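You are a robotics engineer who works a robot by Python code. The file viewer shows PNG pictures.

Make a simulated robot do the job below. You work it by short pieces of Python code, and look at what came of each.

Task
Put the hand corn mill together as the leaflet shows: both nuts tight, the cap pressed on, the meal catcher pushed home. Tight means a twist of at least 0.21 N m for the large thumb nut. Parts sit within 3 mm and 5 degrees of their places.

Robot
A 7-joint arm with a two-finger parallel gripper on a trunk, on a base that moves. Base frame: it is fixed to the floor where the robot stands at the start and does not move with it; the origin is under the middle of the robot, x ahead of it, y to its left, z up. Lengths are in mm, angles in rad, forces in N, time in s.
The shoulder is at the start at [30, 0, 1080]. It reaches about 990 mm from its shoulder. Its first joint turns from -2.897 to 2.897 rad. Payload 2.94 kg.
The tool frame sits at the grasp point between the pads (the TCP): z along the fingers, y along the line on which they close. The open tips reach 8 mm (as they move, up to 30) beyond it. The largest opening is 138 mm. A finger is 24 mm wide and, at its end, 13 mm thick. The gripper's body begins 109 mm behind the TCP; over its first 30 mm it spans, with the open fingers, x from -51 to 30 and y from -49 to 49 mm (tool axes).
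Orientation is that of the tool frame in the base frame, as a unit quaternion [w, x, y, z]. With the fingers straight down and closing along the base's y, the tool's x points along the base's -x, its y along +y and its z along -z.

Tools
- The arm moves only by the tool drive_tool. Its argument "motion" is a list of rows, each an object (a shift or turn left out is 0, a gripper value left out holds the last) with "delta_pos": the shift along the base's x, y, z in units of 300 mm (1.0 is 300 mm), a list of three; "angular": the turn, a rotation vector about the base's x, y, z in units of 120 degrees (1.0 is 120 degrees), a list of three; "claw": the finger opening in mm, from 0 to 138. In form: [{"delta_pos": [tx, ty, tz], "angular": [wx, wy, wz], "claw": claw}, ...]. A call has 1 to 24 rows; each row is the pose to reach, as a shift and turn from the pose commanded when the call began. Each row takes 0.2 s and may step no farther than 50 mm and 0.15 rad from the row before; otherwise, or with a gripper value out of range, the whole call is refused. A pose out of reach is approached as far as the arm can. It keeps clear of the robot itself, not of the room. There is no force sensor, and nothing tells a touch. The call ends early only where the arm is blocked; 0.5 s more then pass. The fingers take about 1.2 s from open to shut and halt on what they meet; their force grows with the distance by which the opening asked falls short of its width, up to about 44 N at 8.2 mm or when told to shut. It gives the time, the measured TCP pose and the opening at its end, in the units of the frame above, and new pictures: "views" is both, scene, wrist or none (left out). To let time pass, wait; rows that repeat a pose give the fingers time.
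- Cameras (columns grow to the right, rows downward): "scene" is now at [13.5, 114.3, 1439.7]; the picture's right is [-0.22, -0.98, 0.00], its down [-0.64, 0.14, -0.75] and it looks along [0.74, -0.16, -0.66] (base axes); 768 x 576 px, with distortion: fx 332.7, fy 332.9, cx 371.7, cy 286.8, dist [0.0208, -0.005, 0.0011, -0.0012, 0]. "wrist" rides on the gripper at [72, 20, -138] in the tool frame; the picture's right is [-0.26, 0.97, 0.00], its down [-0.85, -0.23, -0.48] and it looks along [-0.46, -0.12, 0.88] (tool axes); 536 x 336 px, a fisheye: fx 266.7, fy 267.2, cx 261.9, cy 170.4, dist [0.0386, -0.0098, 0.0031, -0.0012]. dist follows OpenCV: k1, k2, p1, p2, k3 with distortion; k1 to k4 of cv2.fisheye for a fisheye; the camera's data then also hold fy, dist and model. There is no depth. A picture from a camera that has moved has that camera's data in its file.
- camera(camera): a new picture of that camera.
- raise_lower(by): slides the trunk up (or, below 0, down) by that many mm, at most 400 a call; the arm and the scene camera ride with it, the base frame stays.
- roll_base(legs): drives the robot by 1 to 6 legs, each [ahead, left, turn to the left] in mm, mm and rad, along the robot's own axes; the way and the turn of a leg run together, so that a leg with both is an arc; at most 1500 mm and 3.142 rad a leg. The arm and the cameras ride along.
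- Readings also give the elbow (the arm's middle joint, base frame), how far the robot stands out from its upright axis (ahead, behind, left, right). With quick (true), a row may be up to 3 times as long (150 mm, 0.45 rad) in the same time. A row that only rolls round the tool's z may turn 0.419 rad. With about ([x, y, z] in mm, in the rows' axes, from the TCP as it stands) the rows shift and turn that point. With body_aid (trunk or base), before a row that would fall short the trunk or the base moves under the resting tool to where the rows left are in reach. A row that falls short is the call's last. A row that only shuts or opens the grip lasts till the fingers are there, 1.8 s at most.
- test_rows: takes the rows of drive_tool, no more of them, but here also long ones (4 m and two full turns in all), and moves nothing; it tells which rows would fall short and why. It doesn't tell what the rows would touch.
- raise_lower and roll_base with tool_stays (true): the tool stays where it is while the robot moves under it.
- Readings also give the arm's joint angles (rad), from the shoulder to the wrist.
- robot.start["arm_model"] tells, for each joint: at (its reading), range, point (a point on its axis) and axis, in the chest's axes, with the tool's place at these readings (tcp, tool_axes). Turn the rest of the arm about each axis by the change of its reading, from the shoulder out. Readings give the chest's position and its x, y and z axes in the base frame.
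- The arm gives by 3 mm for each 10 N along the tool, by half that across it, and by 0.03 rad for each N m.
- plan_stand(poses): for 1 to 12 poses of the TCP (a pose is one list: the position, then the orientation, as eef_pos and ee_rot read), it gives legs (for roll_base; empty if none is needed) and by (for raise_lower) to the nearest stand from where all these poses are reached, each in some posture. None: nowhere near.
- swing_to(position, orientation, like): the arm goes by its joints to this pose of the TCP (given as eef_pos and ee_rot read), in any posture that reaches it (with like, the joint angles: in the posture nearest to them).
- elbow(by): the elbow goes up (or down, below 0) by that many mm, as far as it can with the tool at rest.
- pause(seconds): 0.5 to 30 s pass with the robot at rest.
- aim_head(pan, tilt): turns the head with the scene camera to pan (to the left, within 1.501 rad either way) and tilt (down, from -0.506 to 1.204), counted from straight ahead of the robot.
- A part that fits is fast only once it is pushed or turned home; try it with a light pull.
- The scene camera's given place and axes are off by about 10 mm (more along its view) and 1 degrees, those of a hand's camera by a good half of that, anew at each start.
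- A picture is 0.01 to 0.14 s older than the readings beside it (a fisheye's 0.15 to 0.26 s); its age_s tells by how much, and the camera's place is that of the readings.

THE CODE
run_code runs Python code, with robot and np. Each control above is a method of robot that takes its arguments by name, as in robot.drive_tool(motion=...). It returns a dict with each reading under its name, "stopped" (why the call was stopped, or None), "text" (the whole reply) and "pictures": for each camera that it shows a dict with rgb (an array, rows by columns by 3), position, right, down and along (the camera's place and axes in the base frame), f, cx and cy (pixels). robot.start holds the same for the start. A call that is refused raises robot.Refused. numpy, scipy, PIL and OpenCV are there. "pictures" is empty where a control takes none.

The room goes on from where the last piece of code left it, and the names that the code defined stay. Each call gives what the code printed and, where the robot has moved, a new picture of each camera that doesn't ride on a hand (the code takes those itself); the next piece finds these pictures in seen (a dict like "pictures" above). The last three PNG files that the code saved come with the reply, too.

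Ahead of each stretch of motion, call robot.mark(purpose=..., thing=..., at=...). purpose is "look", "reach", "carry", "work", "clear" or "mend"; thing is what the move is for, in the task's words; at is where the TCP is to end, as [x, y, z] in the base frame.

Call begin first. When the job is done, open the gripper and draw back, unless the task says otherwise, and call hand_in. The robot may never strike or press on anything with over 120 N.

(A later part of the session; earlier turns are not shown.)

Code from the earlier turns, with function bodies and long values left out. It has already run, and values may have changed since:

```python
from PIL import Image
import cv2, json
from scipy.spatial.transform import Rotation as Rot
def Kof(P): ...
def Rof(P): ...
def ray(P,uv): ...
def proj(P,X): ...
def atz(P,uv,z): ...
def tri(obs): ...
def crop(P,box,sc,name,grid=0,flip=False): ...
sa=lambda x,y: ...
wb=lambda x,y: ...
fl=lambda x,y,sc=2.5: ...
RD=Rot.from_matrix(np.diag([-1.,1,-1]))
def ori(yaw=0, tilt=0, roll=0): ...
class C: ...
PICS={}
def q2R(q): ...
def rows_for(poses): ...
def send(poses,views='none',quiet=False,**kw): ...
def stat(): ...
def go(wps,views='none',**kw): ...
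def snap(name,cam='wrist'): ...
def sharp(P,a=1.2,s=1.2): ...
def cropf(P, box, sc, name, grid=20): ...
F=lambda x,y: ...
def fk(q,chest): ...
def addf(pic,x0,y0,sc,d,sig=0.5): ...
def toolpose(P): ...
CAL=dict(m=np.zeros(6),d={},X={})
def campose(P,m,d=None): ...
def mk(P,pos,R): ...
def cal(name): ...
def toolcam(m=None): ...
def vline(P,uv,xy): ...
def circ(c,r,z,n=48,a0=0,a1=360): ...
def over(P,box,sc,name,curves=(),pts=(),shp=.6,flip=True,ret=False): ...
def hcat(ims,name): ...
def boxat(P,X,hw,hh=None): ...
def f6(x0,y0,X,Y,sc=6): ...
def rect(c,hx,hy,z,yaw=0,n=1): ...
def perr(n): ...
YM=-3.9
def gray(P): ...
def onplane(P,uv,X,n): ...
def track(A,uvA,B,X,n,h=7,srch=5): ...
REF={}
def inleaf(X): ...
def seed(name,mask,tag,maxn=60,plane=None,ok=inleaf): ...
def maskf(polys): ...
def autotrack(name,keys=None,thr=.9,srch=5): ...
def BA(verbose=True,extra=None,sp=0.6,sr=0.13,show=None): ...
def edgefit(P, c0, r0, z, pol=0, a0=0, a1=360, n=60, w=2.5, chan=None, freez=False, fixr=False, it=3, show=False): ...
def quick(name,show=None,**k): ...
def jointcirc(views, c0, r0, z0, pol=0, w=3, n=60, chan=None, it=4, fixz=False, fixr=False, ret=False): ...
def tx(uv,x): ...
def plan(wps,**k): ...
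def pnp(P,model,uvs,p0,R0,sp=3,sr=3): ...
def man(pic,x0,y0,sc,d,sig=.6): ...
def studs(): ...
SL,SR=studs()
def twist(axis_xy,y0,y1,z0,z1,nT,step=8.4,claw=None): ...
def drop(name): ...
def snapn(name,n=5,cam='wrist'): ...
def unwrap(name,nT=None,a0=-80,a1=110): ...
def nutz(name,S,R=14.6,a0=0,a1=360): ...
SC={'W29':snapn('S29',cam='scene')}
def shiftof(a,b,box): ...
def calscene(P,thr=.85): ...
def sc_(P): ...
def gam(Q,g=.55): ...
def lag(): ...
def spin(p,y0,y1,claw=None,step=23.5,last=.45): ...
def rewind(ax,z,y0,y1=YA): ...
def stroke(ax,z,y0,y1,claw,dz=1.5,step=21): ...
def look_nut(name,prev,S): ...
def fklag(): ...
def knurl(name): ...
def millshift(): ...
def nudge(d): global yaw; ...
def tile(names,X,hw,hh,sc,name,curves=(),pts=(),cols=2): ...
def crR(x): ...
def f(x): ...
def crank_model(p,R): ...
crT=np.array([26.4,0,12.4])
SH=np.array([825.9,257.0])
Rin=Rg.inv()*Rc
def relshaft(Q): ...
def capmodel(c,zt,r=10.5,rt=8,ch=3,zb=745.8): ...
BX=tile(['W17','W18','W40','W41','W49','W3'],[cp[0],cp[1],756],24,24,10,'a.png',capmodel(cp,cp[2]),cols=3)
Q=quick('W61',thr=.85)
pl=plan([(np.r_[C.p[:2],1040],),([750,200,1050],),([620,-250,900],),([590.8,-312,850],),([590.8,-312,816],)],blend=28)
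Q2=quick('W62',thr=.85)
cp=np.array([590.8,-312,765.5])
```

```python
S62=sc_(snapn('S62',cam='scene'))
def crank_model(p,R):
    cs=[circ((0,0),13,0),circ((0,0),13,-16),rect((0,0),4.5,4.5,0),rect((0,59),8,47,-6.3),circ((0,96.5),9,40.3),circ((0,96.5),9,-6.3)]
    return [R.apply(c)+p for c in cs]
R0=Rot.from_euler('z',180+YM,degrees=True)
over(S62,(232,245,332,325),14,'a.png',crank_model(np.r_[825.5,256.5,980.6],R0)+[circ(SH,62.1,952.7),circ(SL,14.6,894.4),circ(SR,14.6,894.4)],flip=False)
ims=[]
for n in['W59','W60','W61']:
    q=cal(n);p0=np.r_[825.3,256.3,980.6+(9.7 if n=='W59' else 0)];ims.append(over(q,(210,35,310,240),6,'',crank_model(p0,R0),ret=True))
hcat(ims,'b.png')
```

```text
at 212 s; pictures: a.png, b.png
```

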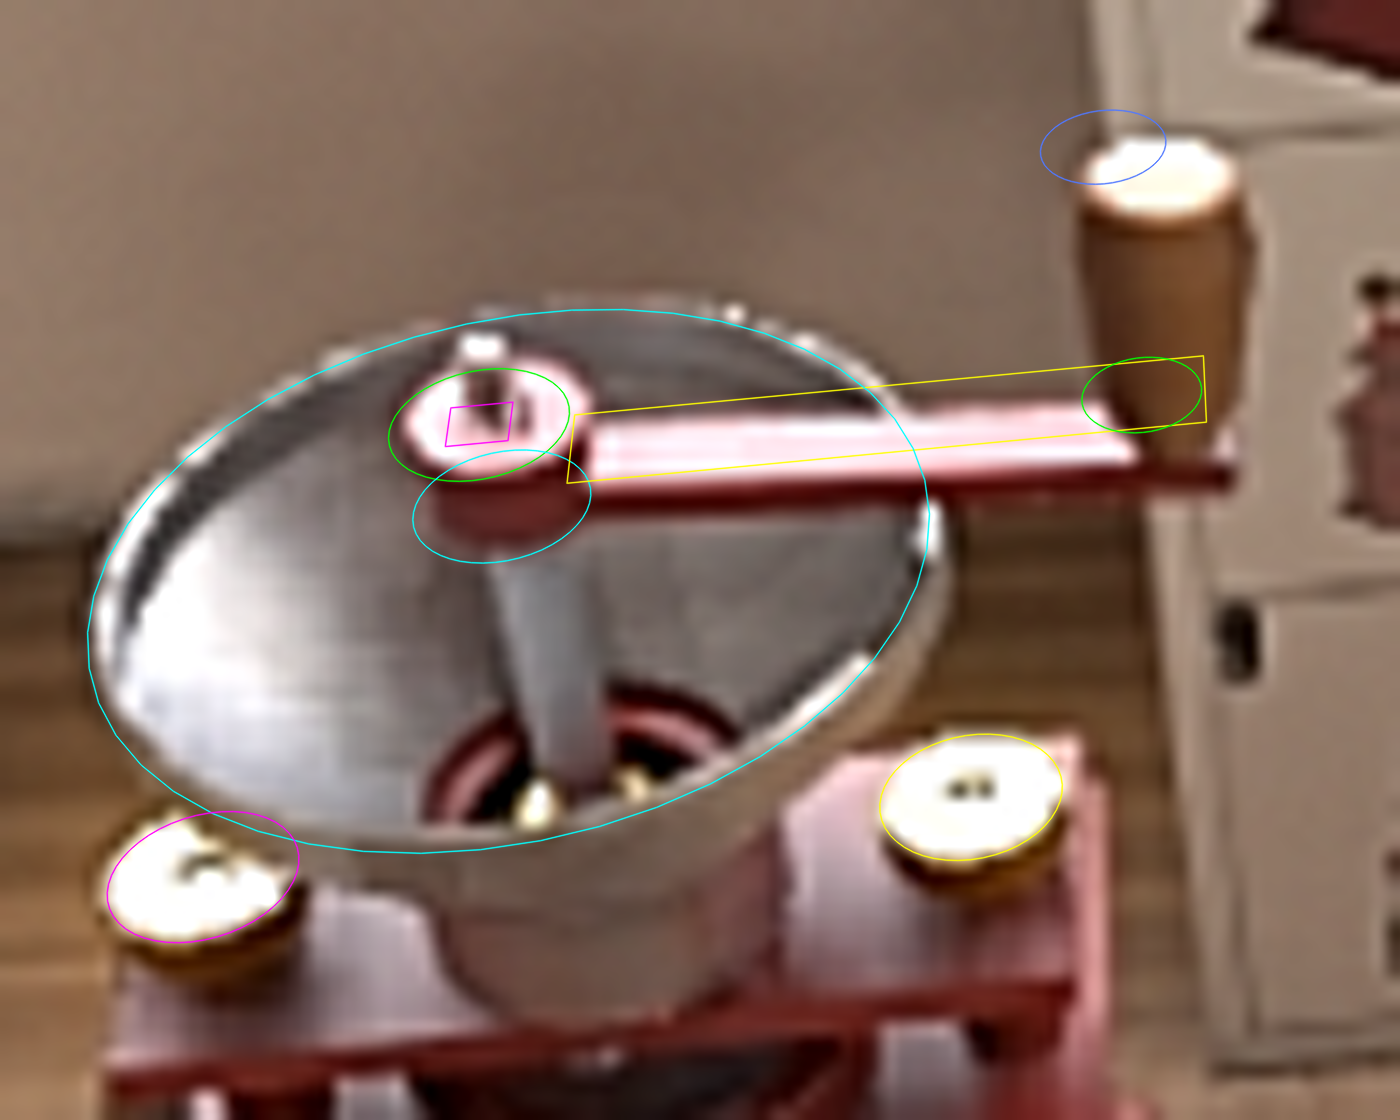

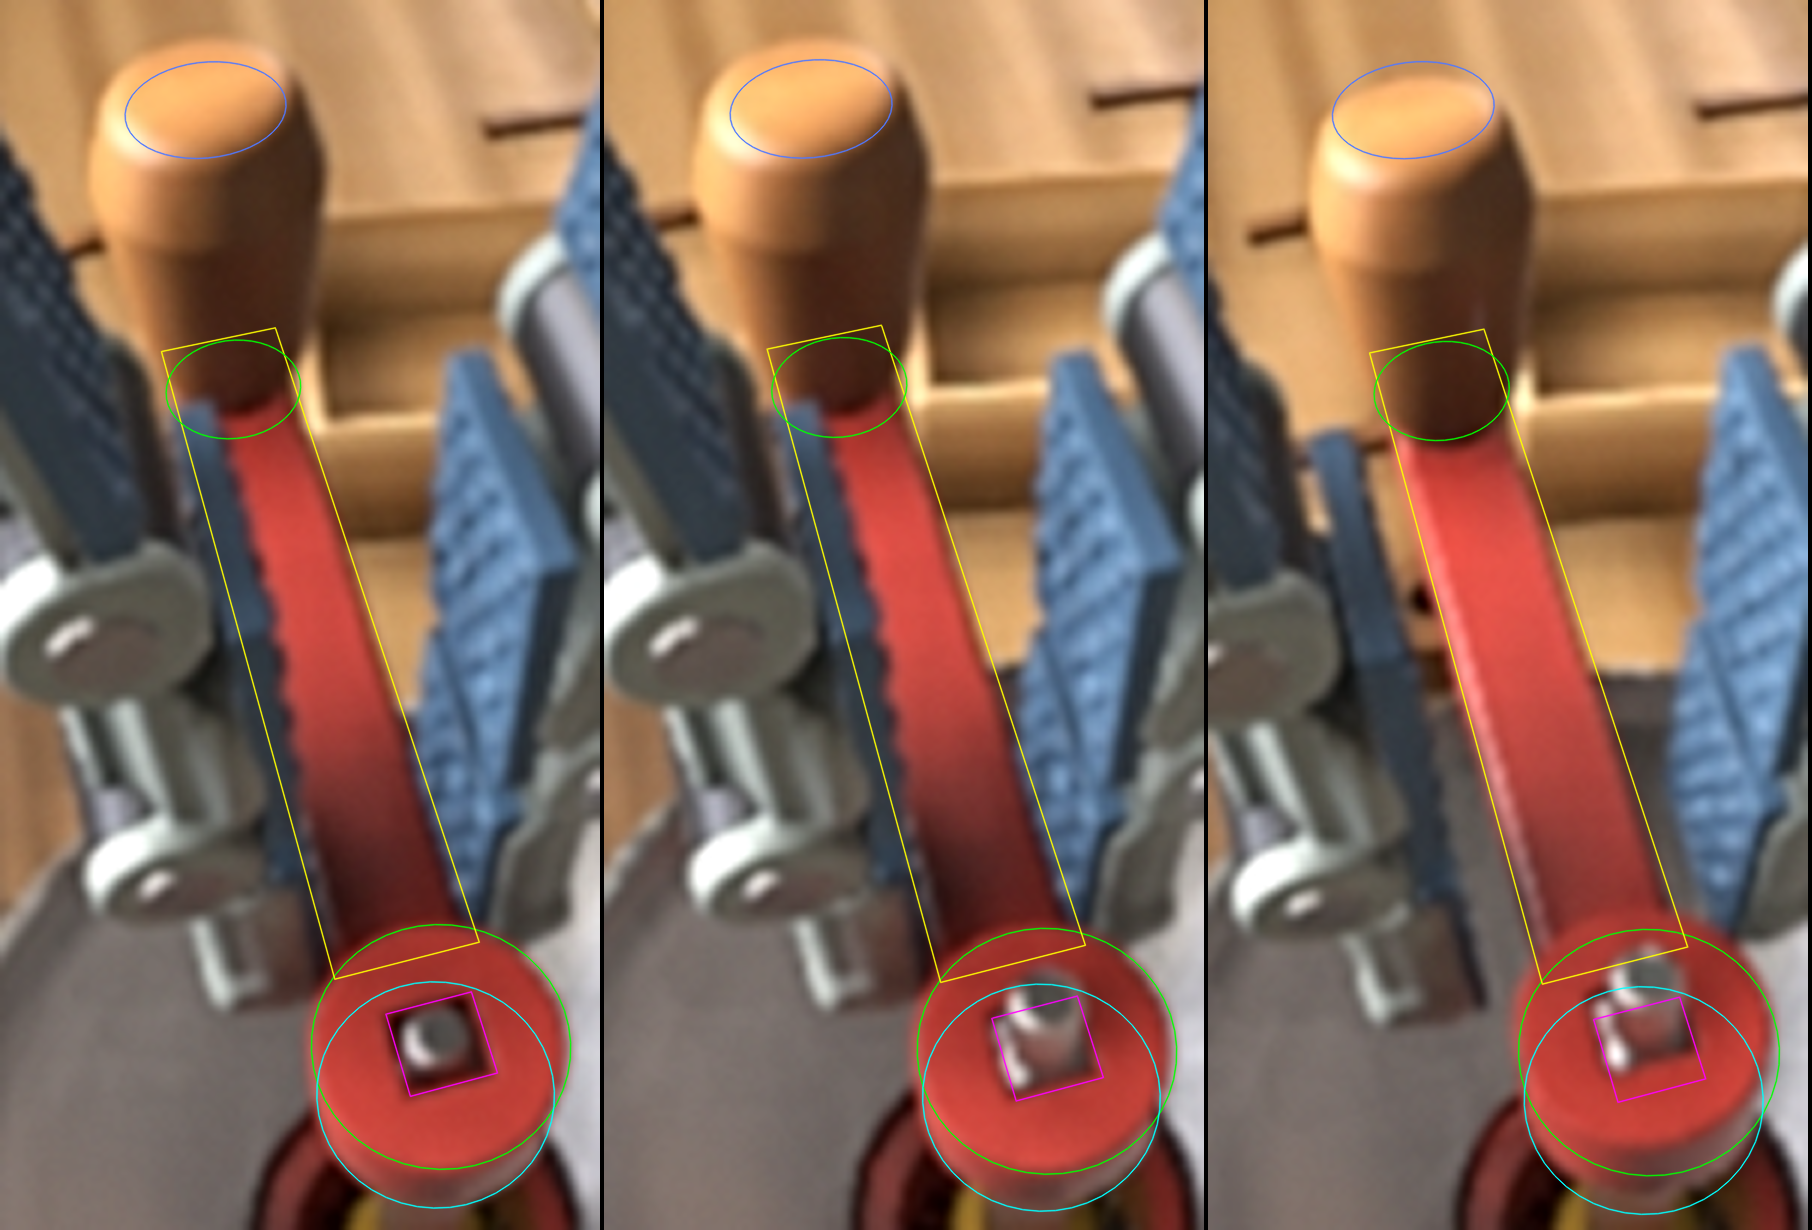

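```python
tp,tR=Q2['tool']
print([tR.inv().apply(atz(Q2,f6(160,110,*u),754)-tp).round(1) for u in[(865,510),(905,620),(910,480),(600,432),(760,392)]])
cp=np.array([590.4,-311.8,765.5])
send([(np.array([590.6,-311.9,z]),C.R,None) for z in(806,795,787,784.2,783.8)])
Q=quick('W63',thr=.85);tp,tR=Q['tool']
over(Q,(200,130,350,260),8,'a.png',capmodel(cp,765.5,10.5,6.5,4),[CAL['X']['tFR']])
```

```text
[array([  2.7, -26.1,  61.9]), array([ 19.2, -26.4,  61.8]), array([  0.2, -33.5,  61.9]), array([-18.1,   5.9,  61.9]), array([-18.3, -17.3,  61.9])]
t 213.2 cmd [ 590.6 -311.9  783.8] meas-cmd [ 0.3 -0.7  1. ] rot err(deg) [-0.246 -0.072  0.128] grip 26.9 q [0.37, 0.836, -0.597, 1.796, 0.679, 0.723, 0.302] chestz 1079.8
tracked 1 W63 tool [ 590.4 -312.1  784.2] true-cmd [-0.2 -0.2  0.4] rot [-0.21 -0.03  0.05]
at 213 s; pictures: scene, a.png
```

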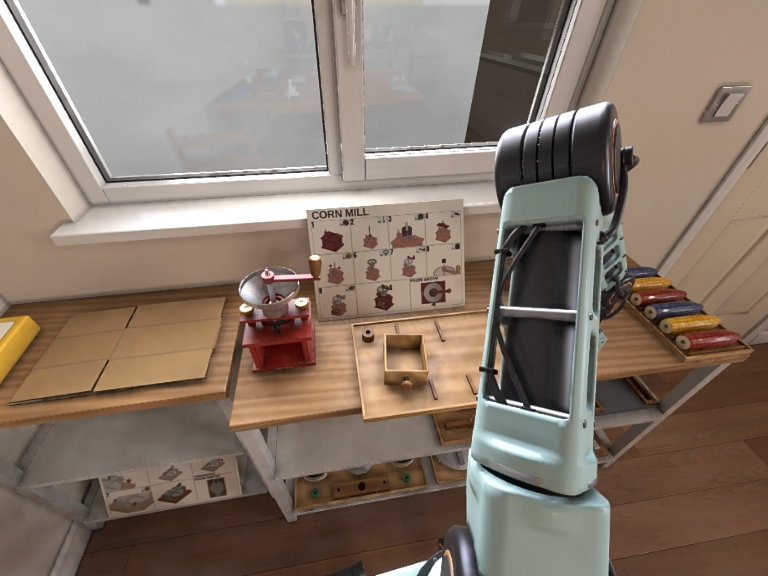

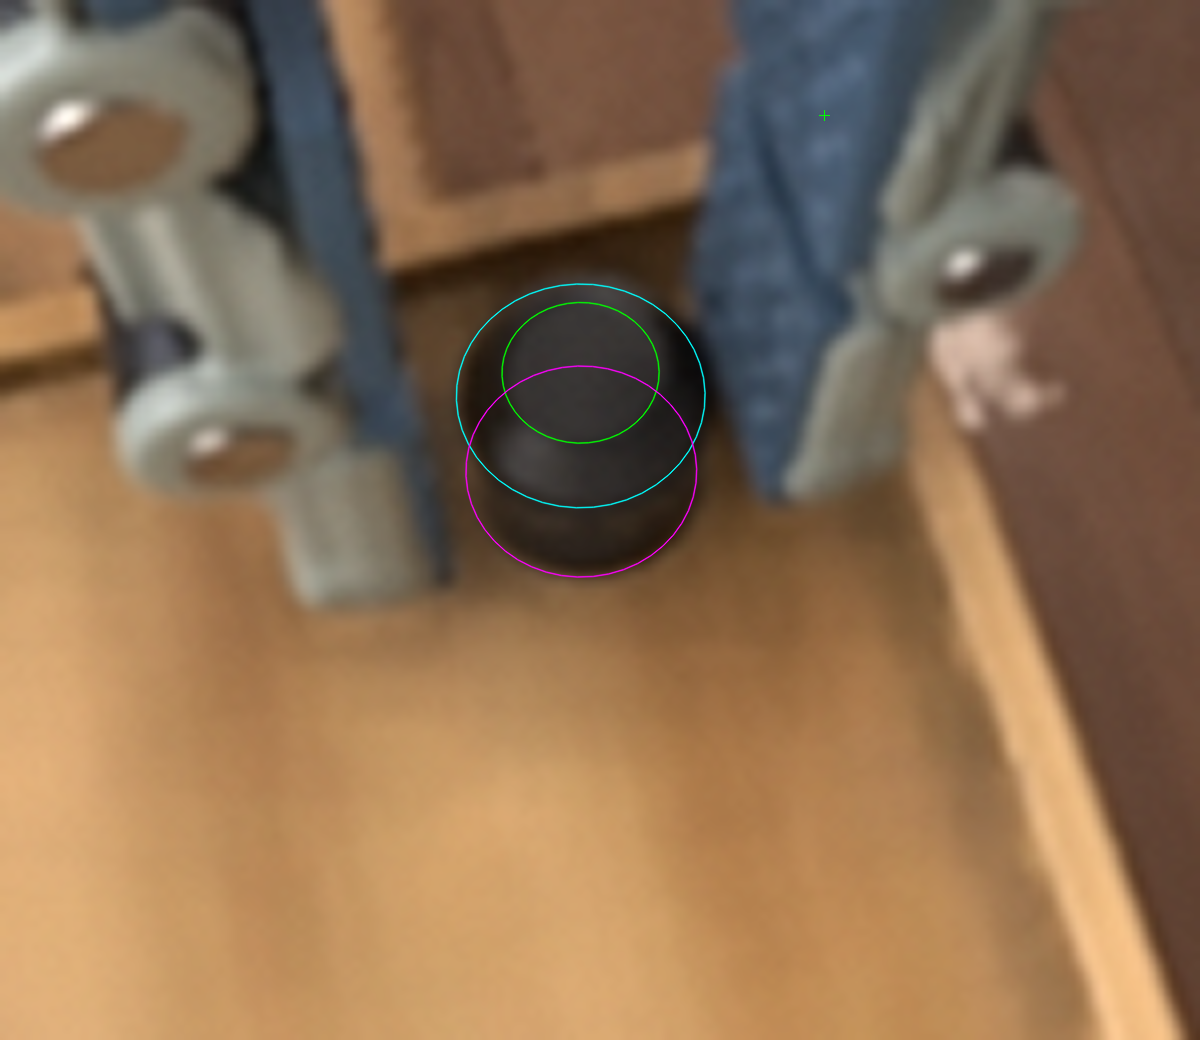

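```python
import inspect
print(np.round(C.R.as_matrix(),3))
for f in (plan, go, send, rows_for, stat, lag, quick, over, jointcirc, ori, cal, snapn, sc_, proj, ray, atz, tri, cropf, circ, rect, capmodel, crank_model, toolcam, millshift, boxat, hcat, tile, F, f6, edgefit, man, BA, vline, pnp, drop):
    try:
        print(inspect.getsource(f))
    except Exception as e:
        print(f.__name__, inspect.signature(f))
```

```text
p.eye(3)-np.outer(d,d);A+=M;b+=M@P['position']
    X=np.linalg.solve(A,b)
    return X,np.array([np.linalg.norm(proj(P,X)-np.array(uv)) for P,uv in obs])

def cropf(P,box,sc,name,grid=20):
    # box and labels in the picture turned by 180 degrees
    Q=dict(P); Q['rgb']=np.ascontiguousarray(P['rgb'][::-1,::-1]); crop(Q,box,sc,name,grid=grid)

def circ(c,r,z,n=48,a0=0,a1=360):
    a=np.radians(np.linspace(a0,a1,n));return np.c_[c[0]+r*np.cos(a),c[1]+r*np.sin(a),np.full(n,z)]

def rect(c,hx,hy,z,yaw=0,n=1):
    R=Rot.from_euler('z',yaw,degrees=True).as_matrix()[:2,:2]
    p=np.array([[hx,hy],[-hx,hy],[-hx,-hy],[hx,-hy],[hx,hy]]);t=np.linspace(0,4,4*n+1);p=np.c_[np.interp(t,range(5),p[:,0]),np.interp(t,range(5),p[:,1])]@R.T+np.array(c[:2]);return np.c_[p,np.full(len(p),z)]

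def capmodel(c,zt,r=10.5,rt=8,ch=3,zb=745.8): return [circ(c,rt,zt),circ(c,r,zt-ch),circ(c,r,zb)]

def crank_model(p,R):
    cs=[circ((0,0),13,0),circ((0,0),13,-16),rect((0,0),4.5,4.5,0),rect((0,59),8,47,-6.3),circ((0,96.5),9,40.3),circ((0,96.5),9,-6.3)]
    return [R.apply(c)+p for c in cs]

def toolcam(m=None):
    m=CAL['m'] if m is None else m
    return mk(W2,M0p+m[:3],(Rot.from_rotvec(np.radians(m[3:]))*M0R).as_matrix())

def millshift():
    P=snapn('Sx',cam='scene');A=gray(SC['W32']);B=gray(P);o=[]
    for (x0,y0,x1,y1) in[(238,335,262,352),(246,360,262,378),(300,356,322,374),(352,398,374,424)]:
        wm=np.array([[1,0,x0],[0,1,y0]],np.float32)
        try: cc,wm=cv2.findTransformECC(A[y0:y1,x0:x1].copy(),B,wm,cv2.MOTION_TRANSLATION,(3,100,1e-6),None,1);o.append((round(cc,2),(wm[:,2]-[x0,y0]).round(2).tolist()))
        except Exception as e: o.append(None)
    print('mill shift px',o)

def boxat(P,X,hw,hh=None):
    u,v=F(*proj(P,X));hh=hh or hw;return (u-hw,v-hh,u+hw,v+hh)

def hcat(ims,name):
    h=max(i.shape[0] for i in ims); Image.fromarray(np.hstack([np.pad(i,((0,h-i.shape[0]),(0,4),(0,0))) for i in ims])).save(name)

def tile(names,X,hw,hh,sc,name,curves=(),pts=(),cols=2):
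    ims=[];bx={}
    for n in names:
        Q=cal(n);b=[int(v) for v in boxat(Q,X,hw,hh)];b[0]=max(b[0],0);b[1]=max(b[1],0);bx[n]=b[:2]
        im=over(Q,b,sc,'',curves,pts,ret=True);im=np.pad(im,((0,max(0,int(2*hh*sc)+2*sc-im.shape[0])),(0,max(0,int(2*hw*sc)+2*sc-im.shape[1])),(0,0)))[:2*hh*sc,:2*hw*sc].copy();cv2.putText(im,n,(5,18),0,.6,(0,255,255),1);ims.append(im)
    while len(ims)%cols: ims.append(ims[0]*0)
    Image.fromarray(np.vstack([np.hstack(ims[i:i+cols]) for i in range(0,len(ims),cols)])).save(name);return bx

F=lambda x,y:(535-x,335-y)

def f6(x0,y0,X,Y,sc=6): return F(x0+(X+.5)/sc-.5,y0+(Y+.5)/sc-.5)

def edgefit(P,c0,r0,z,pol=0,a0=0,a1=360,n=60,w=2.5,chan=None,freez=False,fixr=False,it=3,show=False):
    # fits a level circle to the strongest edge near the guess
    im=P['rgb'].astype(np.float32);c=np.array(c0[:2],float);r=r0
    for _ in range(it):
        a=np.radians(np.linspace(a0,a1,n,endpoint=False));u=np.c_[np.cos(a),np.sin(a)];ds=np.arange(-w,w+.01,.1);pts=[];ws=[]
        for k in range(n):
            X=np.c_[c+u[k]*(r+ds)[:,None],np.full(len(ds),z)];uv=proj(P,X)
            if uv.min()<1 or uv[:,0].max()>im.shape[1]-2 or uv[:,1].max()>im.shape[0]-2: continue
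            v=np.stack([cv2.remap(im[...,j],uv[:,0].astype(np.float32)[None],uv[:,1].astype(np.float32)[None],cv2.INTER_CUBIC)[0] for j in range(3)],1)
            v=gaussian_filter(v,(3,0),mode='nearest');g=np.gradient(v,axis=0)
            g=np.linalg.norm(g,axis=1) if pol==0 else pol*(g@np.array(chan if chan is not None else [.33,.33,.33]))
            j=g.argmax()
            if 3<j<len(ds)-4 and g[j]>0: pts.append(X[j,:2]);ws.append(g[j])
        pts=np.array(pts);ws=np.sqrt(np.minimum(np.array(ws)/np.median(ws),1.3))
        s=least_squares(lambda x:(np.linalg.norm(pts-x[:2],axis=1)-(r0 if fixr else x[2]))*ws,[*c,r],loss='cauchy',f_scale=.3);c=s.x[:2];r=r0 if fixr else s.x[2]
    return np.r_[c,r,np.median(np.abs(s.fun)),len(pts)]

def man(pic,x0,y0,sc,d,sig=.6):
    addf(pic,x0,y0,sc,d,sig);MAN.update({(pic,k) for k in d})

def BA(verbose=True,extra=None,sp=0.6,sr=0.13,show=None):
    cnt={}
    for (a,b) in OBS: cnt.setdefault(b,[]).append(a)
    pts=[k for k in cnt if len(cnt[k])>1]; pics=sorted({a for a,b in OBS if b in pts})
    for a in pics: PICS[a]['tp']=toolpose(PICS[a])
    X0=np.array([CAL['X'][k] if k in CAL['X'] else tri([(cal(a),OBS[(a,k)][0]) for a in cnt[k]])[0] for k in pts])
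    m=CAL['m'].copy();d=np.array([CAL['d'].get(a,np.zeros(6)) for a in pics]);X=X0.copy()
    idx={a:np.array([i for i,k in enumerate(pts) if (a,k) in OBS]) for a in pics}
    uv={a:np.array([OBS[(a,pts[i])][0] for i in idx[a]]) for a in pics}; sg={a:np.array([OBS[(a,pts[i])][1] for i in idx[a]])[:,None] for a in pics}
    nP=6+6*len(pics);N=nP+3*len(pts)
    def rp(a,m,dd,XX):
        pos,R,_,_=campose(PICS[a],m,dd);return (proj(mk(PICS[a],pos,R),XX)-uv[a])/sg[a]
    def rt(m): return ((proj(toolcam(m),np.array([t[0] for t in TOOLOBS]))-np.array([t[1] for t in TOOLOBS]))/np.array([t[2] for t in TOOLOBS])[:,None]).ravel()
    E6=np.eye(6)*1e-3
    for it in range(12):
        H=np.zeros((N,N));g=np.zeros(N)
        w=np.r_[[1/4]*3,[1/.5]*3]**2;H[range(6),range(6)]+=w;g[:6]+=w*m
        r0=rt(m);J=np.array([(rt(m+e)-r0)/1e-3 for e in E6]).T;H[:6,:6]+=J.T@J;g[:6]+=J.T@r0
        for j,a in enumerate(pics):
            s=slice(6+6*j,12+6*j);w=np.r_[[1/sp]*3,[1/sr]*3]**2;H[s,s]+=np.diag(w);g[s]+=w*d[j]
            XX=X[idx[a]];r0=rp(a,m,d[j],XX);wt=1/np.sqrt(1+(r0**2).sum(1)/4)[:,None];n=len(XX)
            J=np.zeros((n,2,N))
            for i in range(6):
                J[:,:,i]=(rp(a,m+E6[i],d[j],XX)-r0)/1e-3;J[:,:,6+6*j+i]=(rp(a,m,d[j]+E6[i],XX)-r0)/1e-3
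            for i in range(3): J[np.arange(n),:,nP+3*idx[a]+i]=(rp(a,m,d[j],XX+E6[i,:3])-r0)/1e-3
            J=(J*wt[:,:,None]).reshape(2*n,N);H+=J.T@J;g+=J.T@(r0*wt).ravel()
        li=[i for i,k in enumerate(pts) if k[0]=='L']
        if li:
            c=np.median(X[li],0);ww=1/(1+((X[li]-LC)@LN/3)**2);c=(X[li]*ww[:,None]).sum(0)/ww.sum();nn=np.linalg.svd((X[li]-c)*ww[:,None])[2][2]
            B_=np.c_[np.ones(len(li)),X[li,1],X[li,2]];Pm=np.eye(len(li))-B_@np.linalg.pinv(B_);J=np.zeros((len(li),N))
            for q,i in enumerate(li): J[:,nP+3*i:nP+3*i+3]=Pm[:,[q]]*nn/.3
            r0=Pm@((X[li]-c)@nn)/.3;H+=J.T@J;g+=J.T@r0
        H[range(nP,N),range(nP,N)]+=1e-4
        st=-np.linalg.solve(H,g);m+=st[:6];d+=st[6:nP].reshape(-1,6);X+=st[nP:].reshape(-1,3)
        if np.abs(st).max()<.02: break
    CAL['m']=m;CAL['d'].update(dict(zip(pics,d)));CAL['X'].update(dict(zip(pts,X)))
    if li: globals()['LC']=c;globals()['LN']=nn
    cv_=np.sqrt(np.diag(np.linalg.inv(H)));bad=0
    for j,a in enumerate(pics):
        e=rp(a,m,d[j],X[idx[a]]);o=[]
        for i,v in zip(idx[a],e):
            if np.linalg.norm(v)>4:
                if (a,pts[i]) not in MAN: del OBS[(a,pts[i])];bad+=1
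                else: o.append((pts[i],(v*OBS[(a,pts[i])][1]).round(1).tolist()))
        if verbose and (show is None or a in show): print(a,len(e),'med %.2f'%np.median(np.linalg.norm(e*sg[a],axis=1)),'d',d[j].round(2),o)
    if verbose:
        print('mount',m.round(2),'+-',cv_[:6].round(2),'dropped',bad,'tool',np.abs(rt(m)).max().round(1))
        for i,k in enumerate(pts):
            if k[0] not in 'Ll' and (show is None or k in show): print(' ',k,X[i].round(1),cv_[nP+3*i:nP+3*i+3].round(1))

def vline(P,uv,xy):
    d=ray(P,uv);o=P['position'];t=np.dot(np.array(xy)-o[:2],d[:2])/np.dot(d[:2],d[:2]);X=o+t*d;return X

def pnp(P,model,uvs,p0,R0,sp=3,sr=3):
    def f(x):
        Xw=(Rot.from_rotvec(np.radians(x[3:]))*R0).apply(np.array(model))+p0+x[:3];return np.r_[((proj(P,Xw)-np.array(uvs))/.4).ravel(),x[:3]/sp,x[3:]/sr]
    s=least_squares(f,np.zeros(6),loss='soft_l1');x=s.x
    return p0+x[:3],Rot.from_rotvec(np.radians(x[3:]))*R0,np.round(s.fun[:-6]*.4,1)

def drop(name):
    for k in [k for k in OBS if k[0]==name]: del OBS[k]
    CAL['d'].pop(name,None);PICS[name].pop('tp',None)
at 213 s; pictures: none, as the robot has not moved
```

```python
P=snapn('S64',cam='scene')
im=P['rgb']
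Image.fromarray(cv2.resize(im,None,fx=2,fy=2,interpolation=cv2.INTER_CUBIC)).save('s64.png')
over(cal('W63'),(0,0,536,336),3,'w63.png')
print(list(PICS.keys()))
print(list(SC.keys()))
import os;print([f for f in os.listdir('.') if 'leaf' in f.lower()])
```

```text
['W0', 'W1', 'S0', 'S1', 'W2', 'W3', 'W4', 'W5', 'W6', 'W7', 'W8', 'W9', 'W10', 'W11', 'W12', 'W13', 'W14', 'W15', 'W16', 'W17', 'W18', 'W19', 'W20', 'W21', 'W22', 'W23', 'W24', 'W25', 'W26', 'W27', 'W28', 'W29', 'S29', 'W30', 'S30', 'W31', 'W32', 'S32', 'W33', 'S33', 'W34', 'S34', 'W35', 'SW35', 'W36', 'SW36', 'W37', 'W38', 'SW38', 'W39', 'K0', 'K1', 'K2', 'K3', 'K4', 'Sx', 'K5', 'K6', 'K7', 'W40', 'W41', 'W42', 'W43', 'W44', 'W45', 'W46', 'W47', 'W48', 'W49', 'W50', 'W51', 'W52', 'W53', 'W54', 'W55', 'W56', 'W57', 'W58', 'W59', 'W60', 'W61', 'W62', 'S62', 'W63', 'S64']
['W29', 'W30', 'W32', 'W33', 'W34', 'W35', 'W36', 'W38']
[]
at 213 s; pictures: s64.png, w63.png
```

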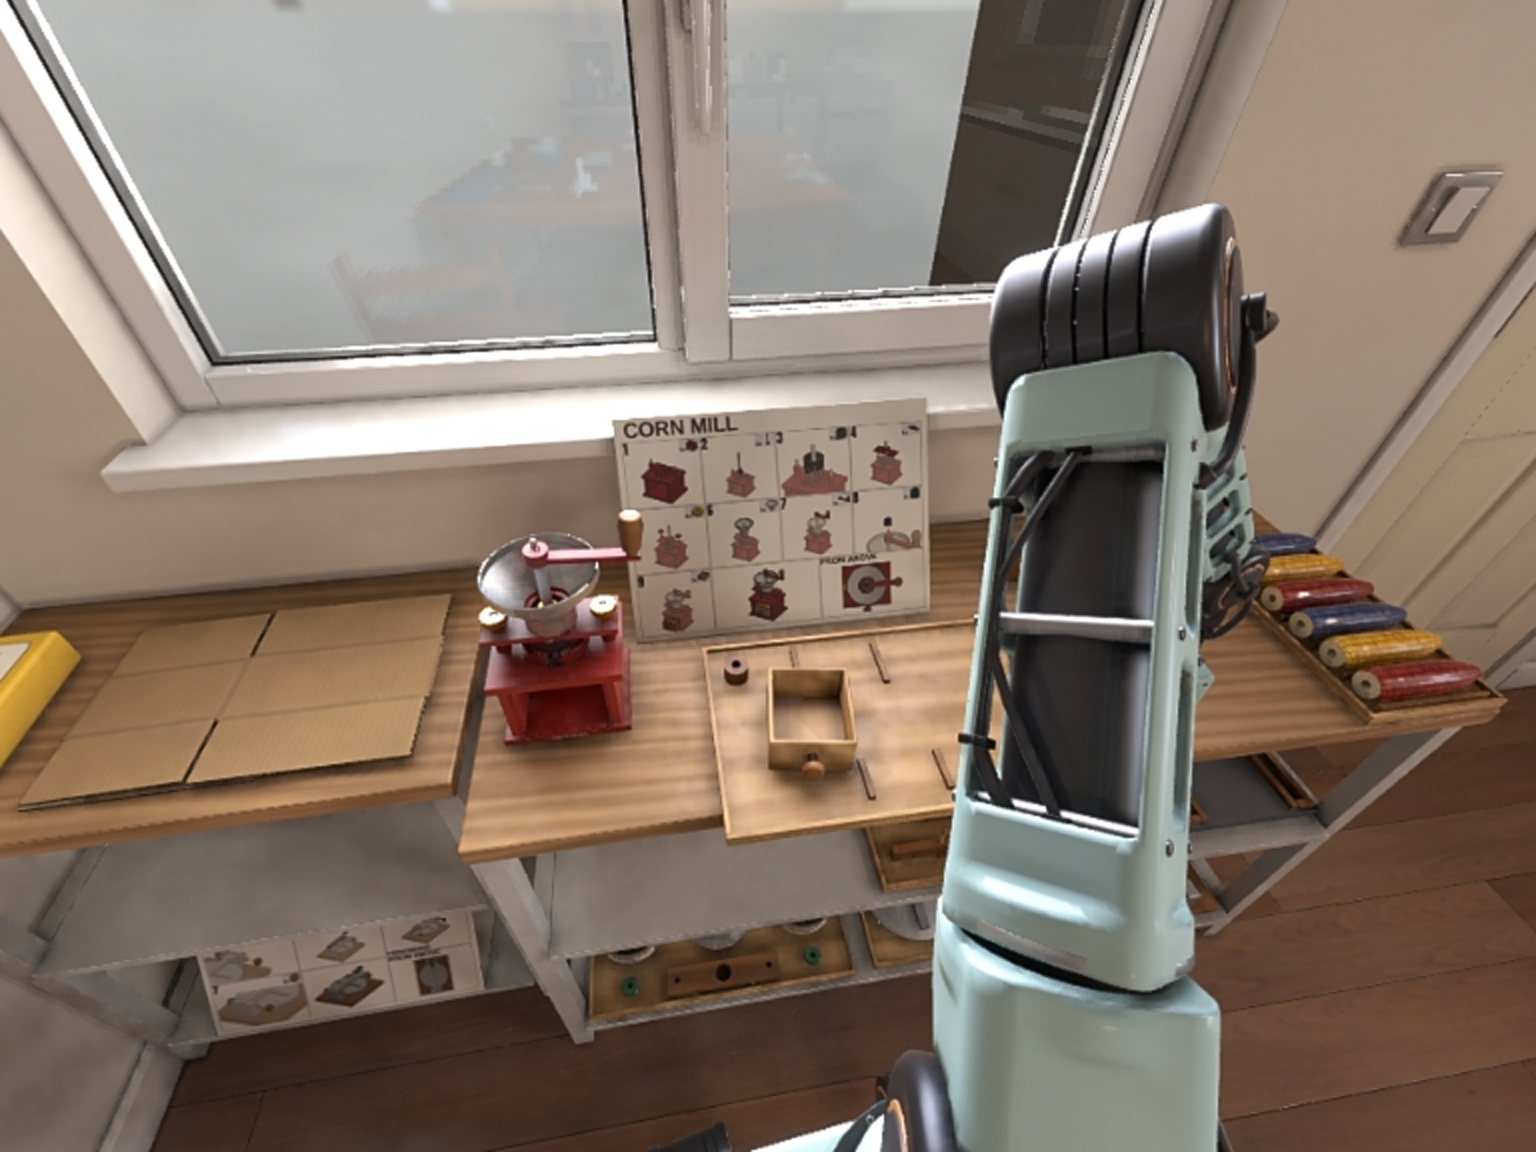

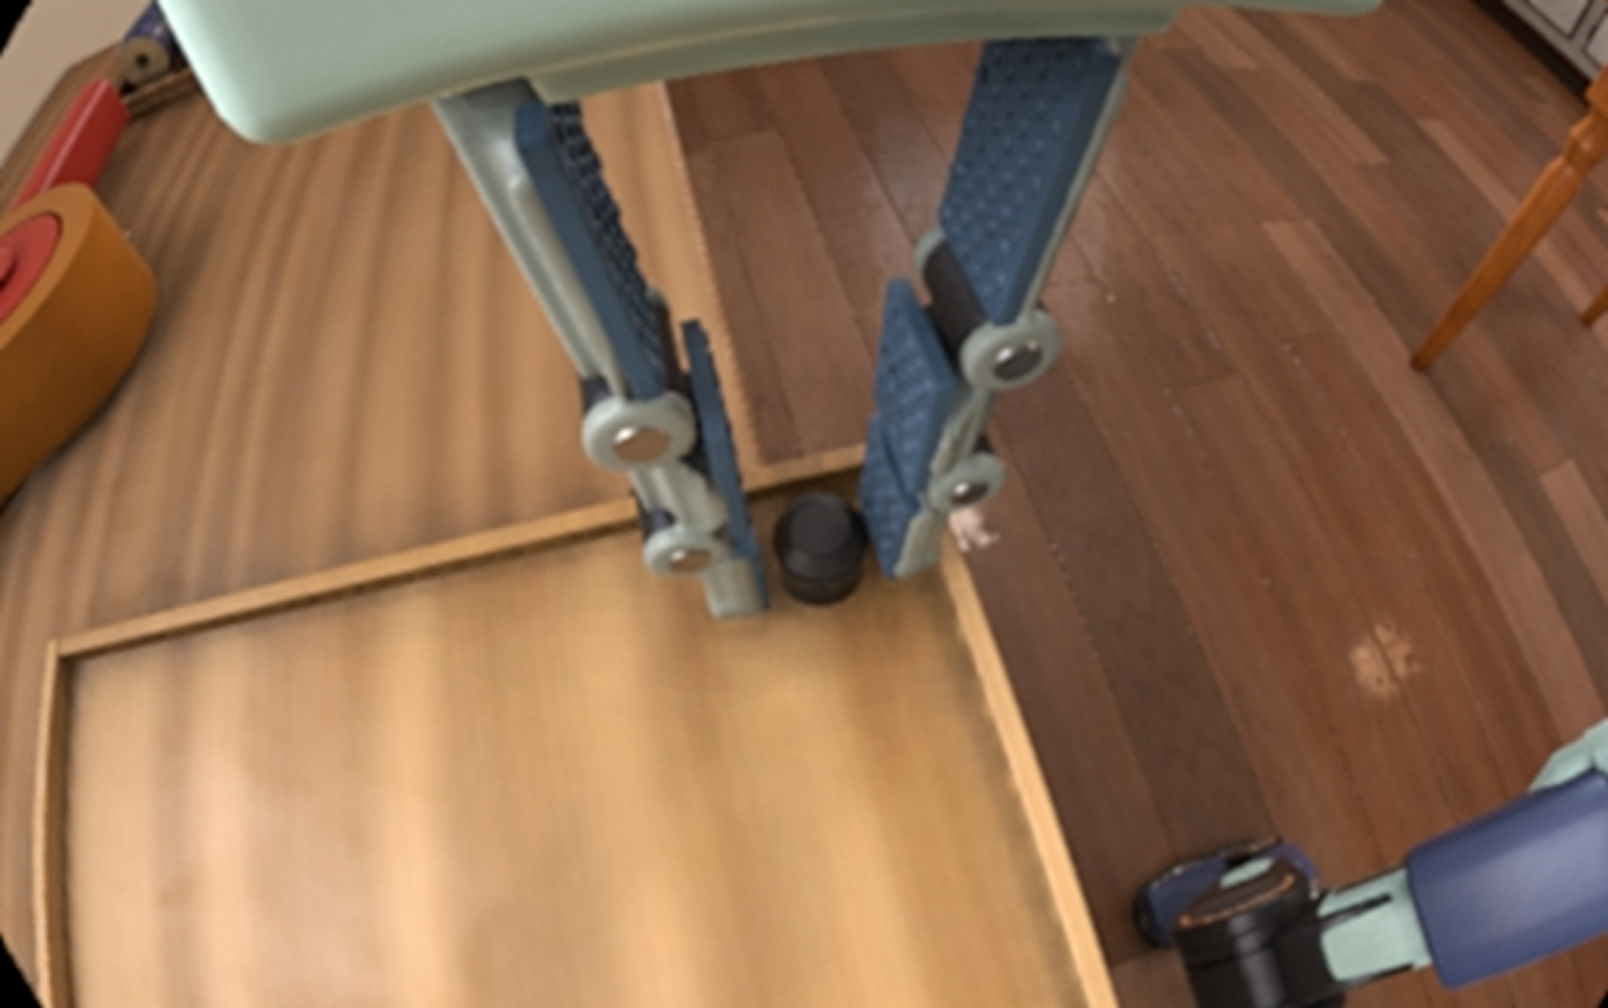

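```python
robot.mark(purpose='reach',thing='cap',at=[590.6,-311.9,783.8])
r=send([(C.p,C.R,10)])
Q=quick('W64')
print(Q['tool'][0])
over(Q,(200,110,340,230),8,'w64.png')
```

```text
t 214.0 cmd [ 590.6 -311.9  783.8] meas-cmd [ 0.3 -0.8  1.1] rot err(deg) [-0.246 -0.072  0.128] grip 21.5 q [0.37, 0.836, -0.597, 1.796, 0.677, 0.724, 0.302] chestz 1079.8
tracked 0 W64 tool [ 590.4 -312.3  784.6] true-cmd [-0.2 -0.4  0.8] rot [-0.22 -0.07  0.02]
[ 590.424 -312.322  784.56 ]
at 214 s; pictures: scene, w64.png
```

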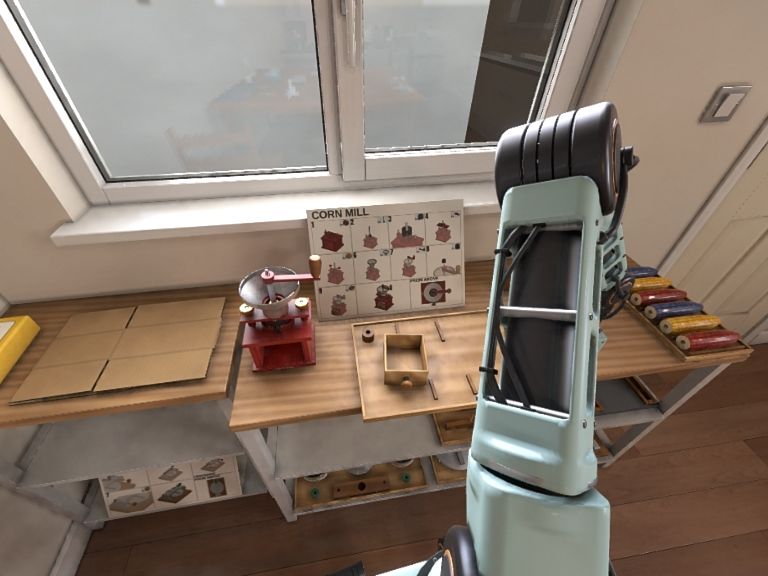

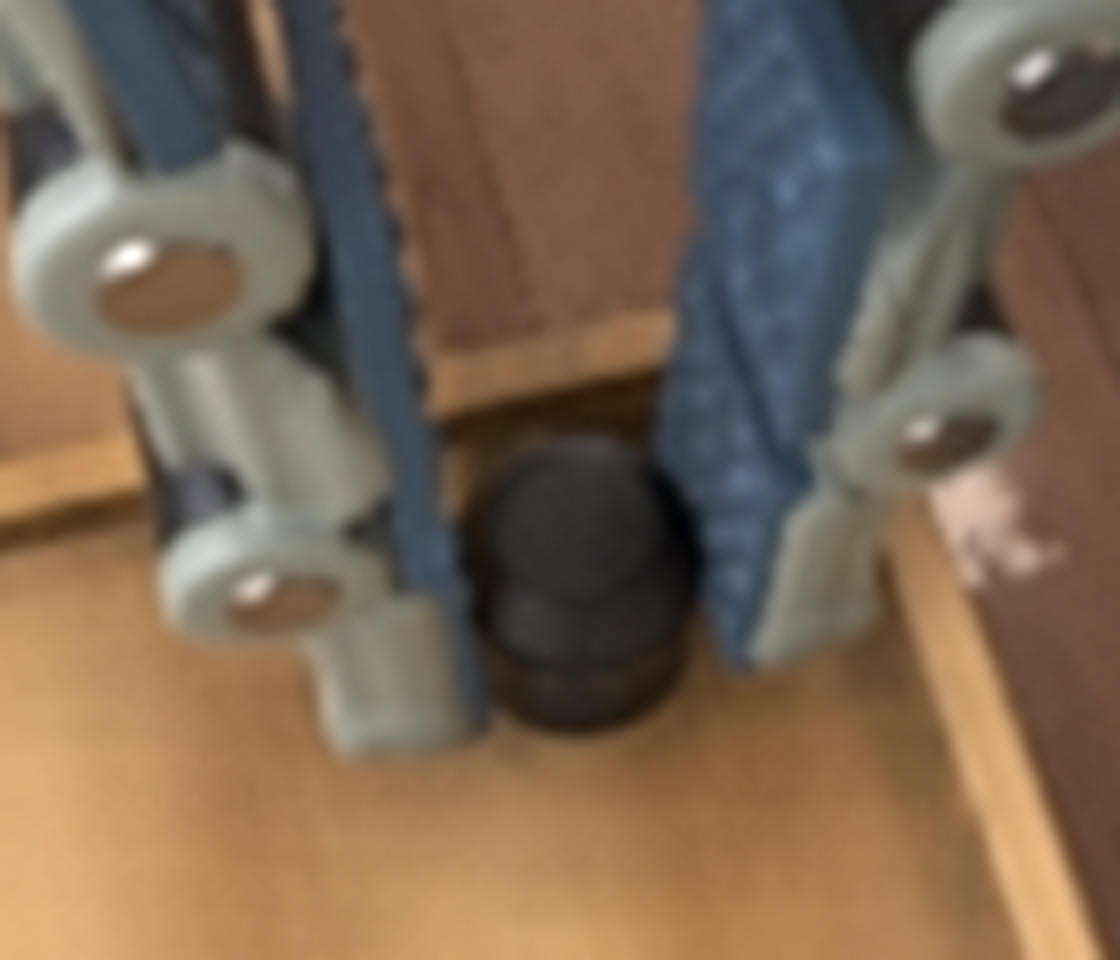

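```python
for k in list(REF):
    if 'cap' in k.lower(): print('ref',k)
robot.mark(purpose='carry',thing='cap',at=[825.9,255.5,1019])
R0c=ori(-3.9)
wps=[(C.p+[0,0,45],C.R,None),((700,110,1040),ori(-25),None),((800,245,1082),R0c,None),((825.9,255.5,1072),R0c,None)]
ps=plan(wps)
ps.append((np.array([825.9,255.5,1071.]),R0c,None))
print(len(ps))
t=robot.test_rows(motion=rows_for(ps[:24]));print(t['text'][:400])
for p,R,c in ps: print(np.round(p),round(np.degrees((R*RD.inv()).as_rotvec()[2]),1))
```

```text
20
every row is in reach
[ 591. -312.  806.] -94.1
[ 595. -293.  838.] -91.0
[ 605. -258.  856.] -85.3
[ 614. -223.  873.] -79.5
[ 623. -188.  891.] -73.8
[ 632. -153.  909.] -68.0
[ 641. -117.  926.] -62.3
[650. -82. 944.] -56.5
[659. -47. 961.] -50.7
[668. -12. 979.] -45.0
[677.  23. 996.] -39.2
[ 687.   58. 1014.] -33.5
[ 696.   93. 1031.] -27.7
[ 713.  127. 1045.] -22.3
[ 736.  159. 1055.] -17.4
[ 759.  190. 1065.] -12.5
[ 783.  221. 1075.] -7.6
[ 810.  249. 1078.] -3.9
[ 826.  256. 1072.] -3.9
[ 826.  256. 1071.] -3.9
at 214 s; pictures: scene
```

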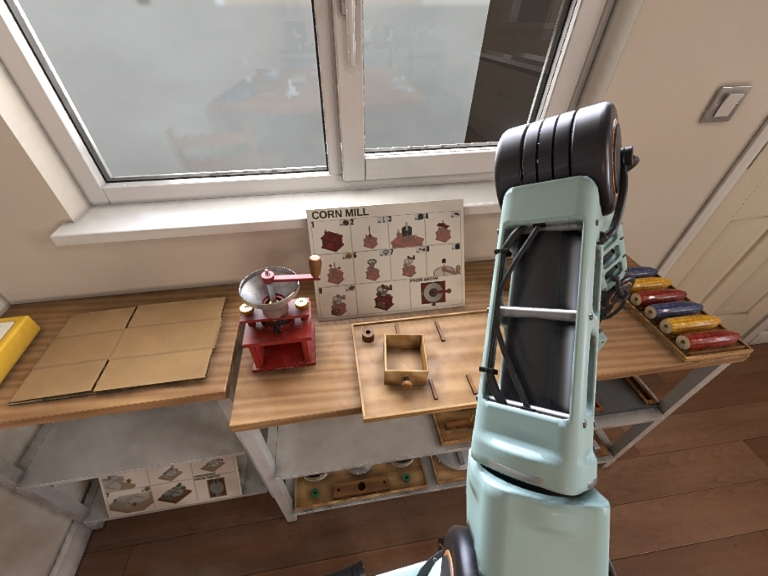

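```python
r=send(ps)
Q=quick('W65')
p,R=Q['tool']
print(p)
cm=[R.apply(c)+p for c in [circ((0,0),6.5,18.9),circ((0,0),10.7,23),circ((0,0),10.7,38.7)]]
a=over(Q,(0,0,536,336),3,'w65a.png')
over(Q,(220,130,330,250),9,'w65.png',curves=cm+[circ((825.8,254.3),3.25,993)])
```

```text
t 218.5 cmd [ 825.9  255.5 1071. ] meas-cmd [ 0.8 -1.3 -1.2] rot err(deg) [ 0.221 -0.237  0.001] grip 21.5 q [-0.508, 0.714, -0.339, 0.953, 0.222, 1.503, 0.3] chestz 1081.1
tracked 68 W65 tool [ 826.5  255.6 1070. ] true-cmd [ 0.6  0.1 -1. ] rot [ 0.17 -0.09 -0.01]
[ 826.545  255.643 1069.962]
at 218 s; pictures: scene, w65a.png, w65.png
```

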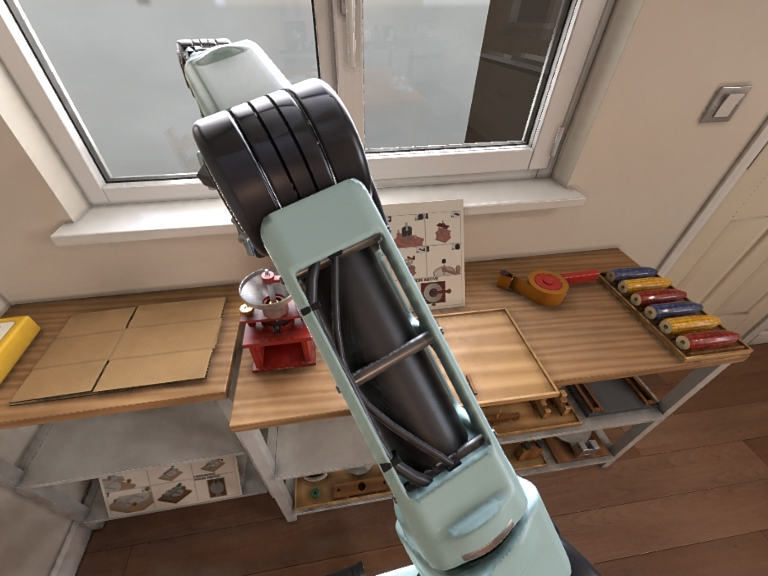

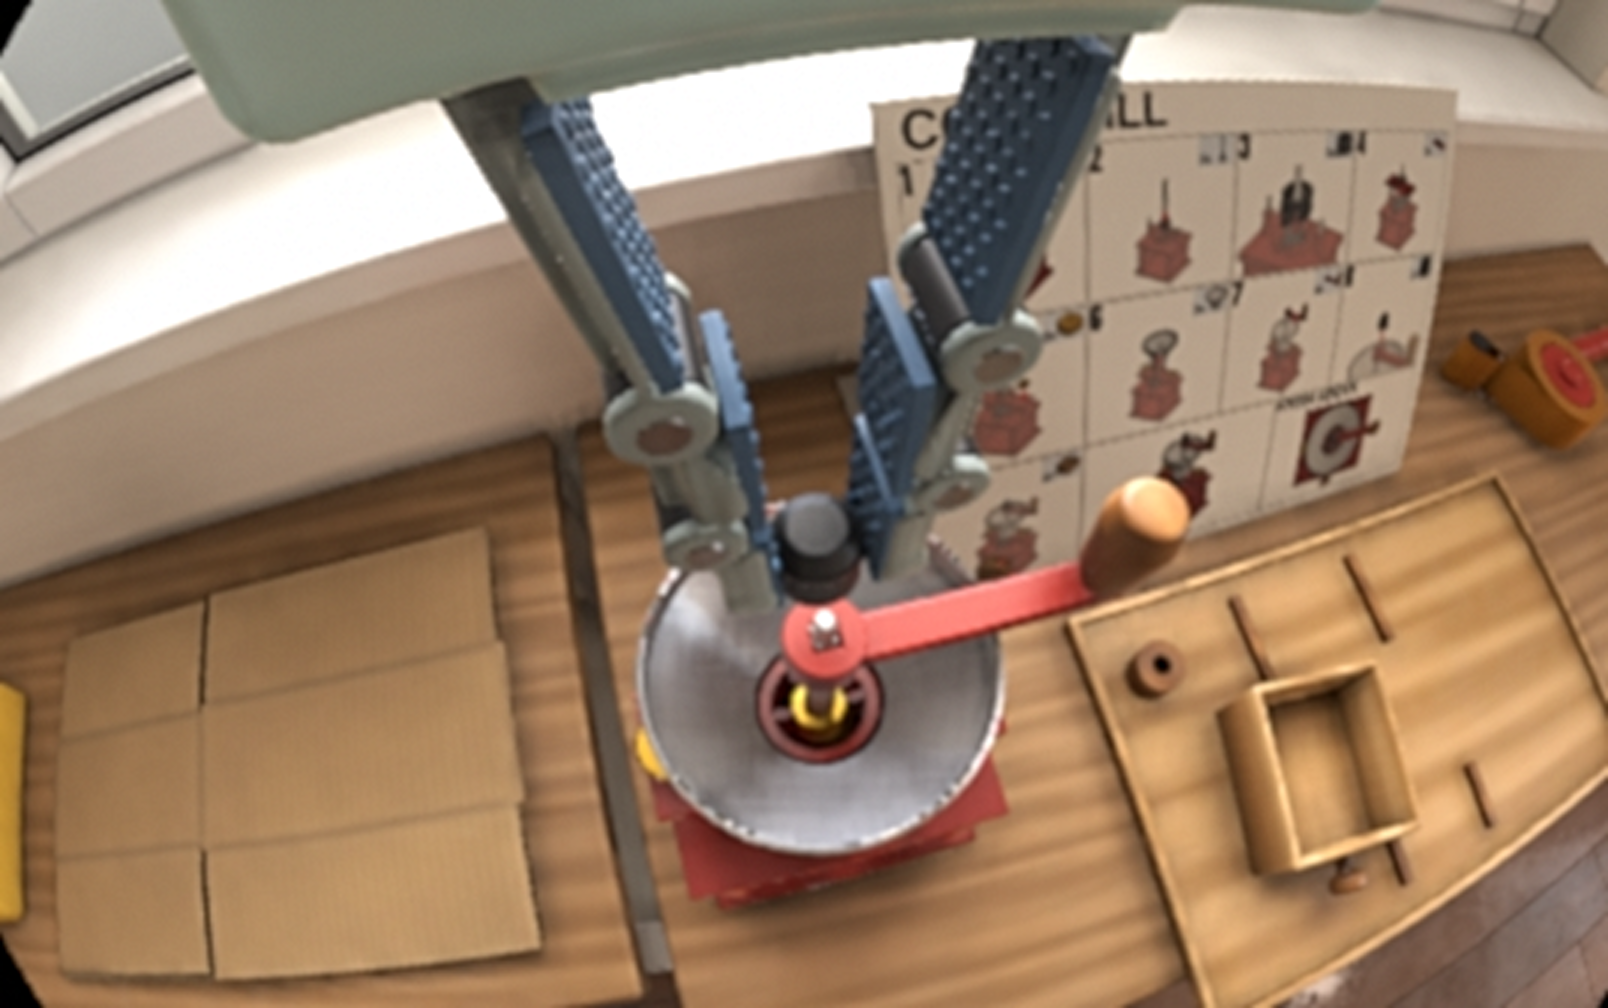

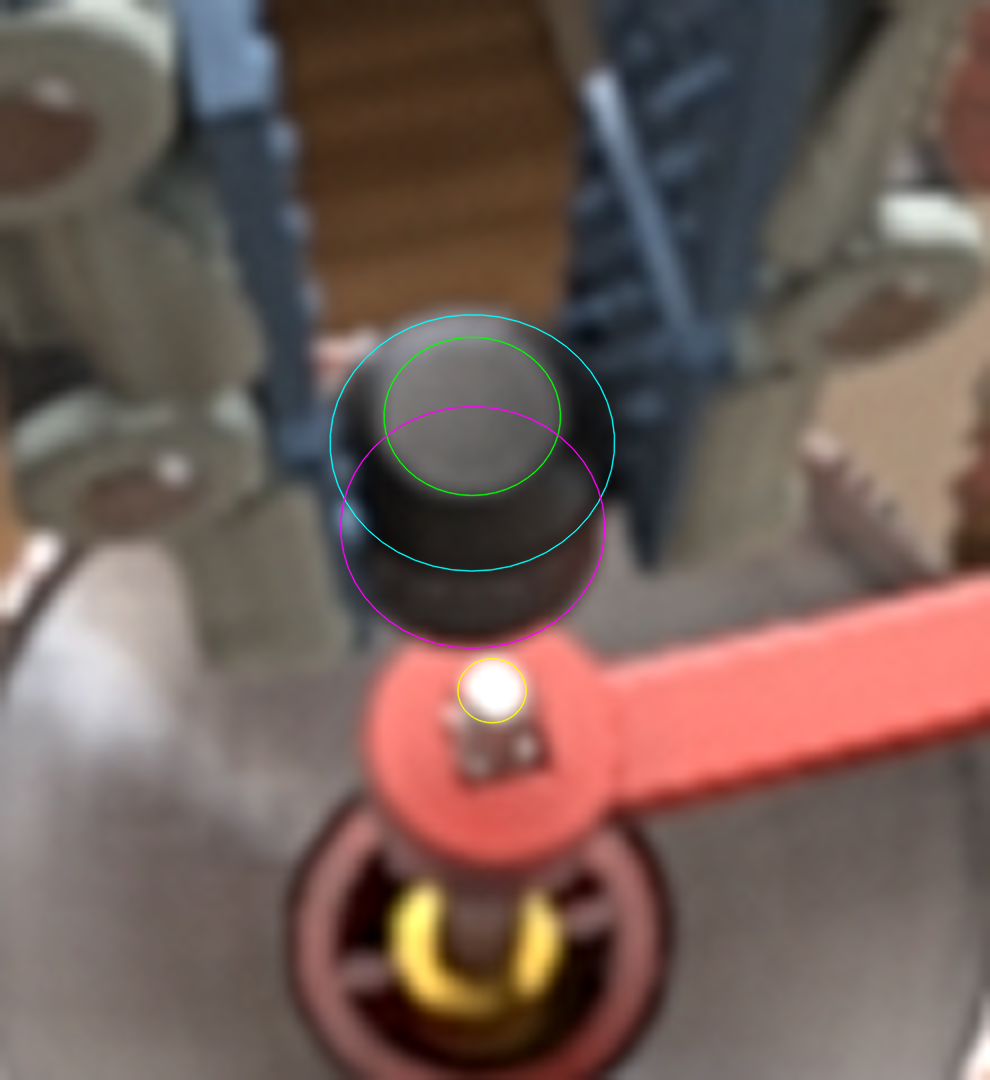

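```python
print('pin',jointcirc([(Q,0,360)],(825.8,254.3),3.0,993,pol=-1,w=1.5,fixz=True).round(2))
print('hub',jointcirc([(Q,60,250)],(825.8,254.6),13,981,pol=0,w=2,fixz=True).round(2))
print('captop',jointcirc([(Q,60,300)],p[:2],6.5,p[2]-18.9,pol=-1,w=1.5,fixz=True).round(2))
print('capbottom',jointcirc([(Q,130,260)],p[:2],10.2,p[2]-38.7,pol=1,w=1.5,fixz=True,fixr=True).round(2))
print('axis at bottom',R.apply([0,0,38.7])+p)
```

```text
pin [826.31 253.87 993.     3.04   0.22  62.  ]
hub [824.85 254.02 981.    12.43   0.19  62.  ]
captop [ 826.98  255.74 1051.06    6.88    0.09   62.  ]
capbottom [ 826.04  255.98 1031.26   10.2     0.11   62.  ]
axis at bottom [ 826.605  255.757 1031.262]
at 218 s; pictures: none, as the robot has not moved
```

```python
tp=np.array([825.5,254.0,1036.])
r=send([(np.array([825.6,254.3,1055]),R0c,None),(tp+[0,0,6],R0c,None),(tp+[0,0,1],R0c,None),(tp,R0c,None)])
Q=quick('W66');p,R=Q['tool']
cm=[R.apply(c)+p for c in [circ((0,0),6.8,18.9),circ((0,0),10.2,23),circ((0,0),10.2,38.7)]]
over(Q,(220,130,330,250),9,'w66.png',curves=cm+[circ((824.85,254.0),12.5,981)])
print('hub',jointcirc([(Q,100,250)],(825,254.),12.43,981,pol=0,w=2,fixz=True,fixr=True).round(2))
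print('axis at bottom',R.apply([0,0,38.7])+p)
```

```text
t 219.6 cmd [ 825.5  254.  1036. ] meas-cmd [ 1.4 -0.2  0.5] rot err(deg) [ 0.225 -0.122  0.001] grip 21.5 q [-0.513, 0.716, -0.333, 1.047, 0.222, 1.408, 0.291] chestz 1081.0
tracked 64 W66 tool [ 826.   253.5 1036.7] true-cmd [ 0.5 -0.5  0.7] rot [ 0.16 -0.14 -0.05]
hub [824.82 253.9  981.    12.43   0.2   61.  ]
axis at bottom [826.14  253.611 998.016]
at 220 s; pictures: scene, w66.png
```

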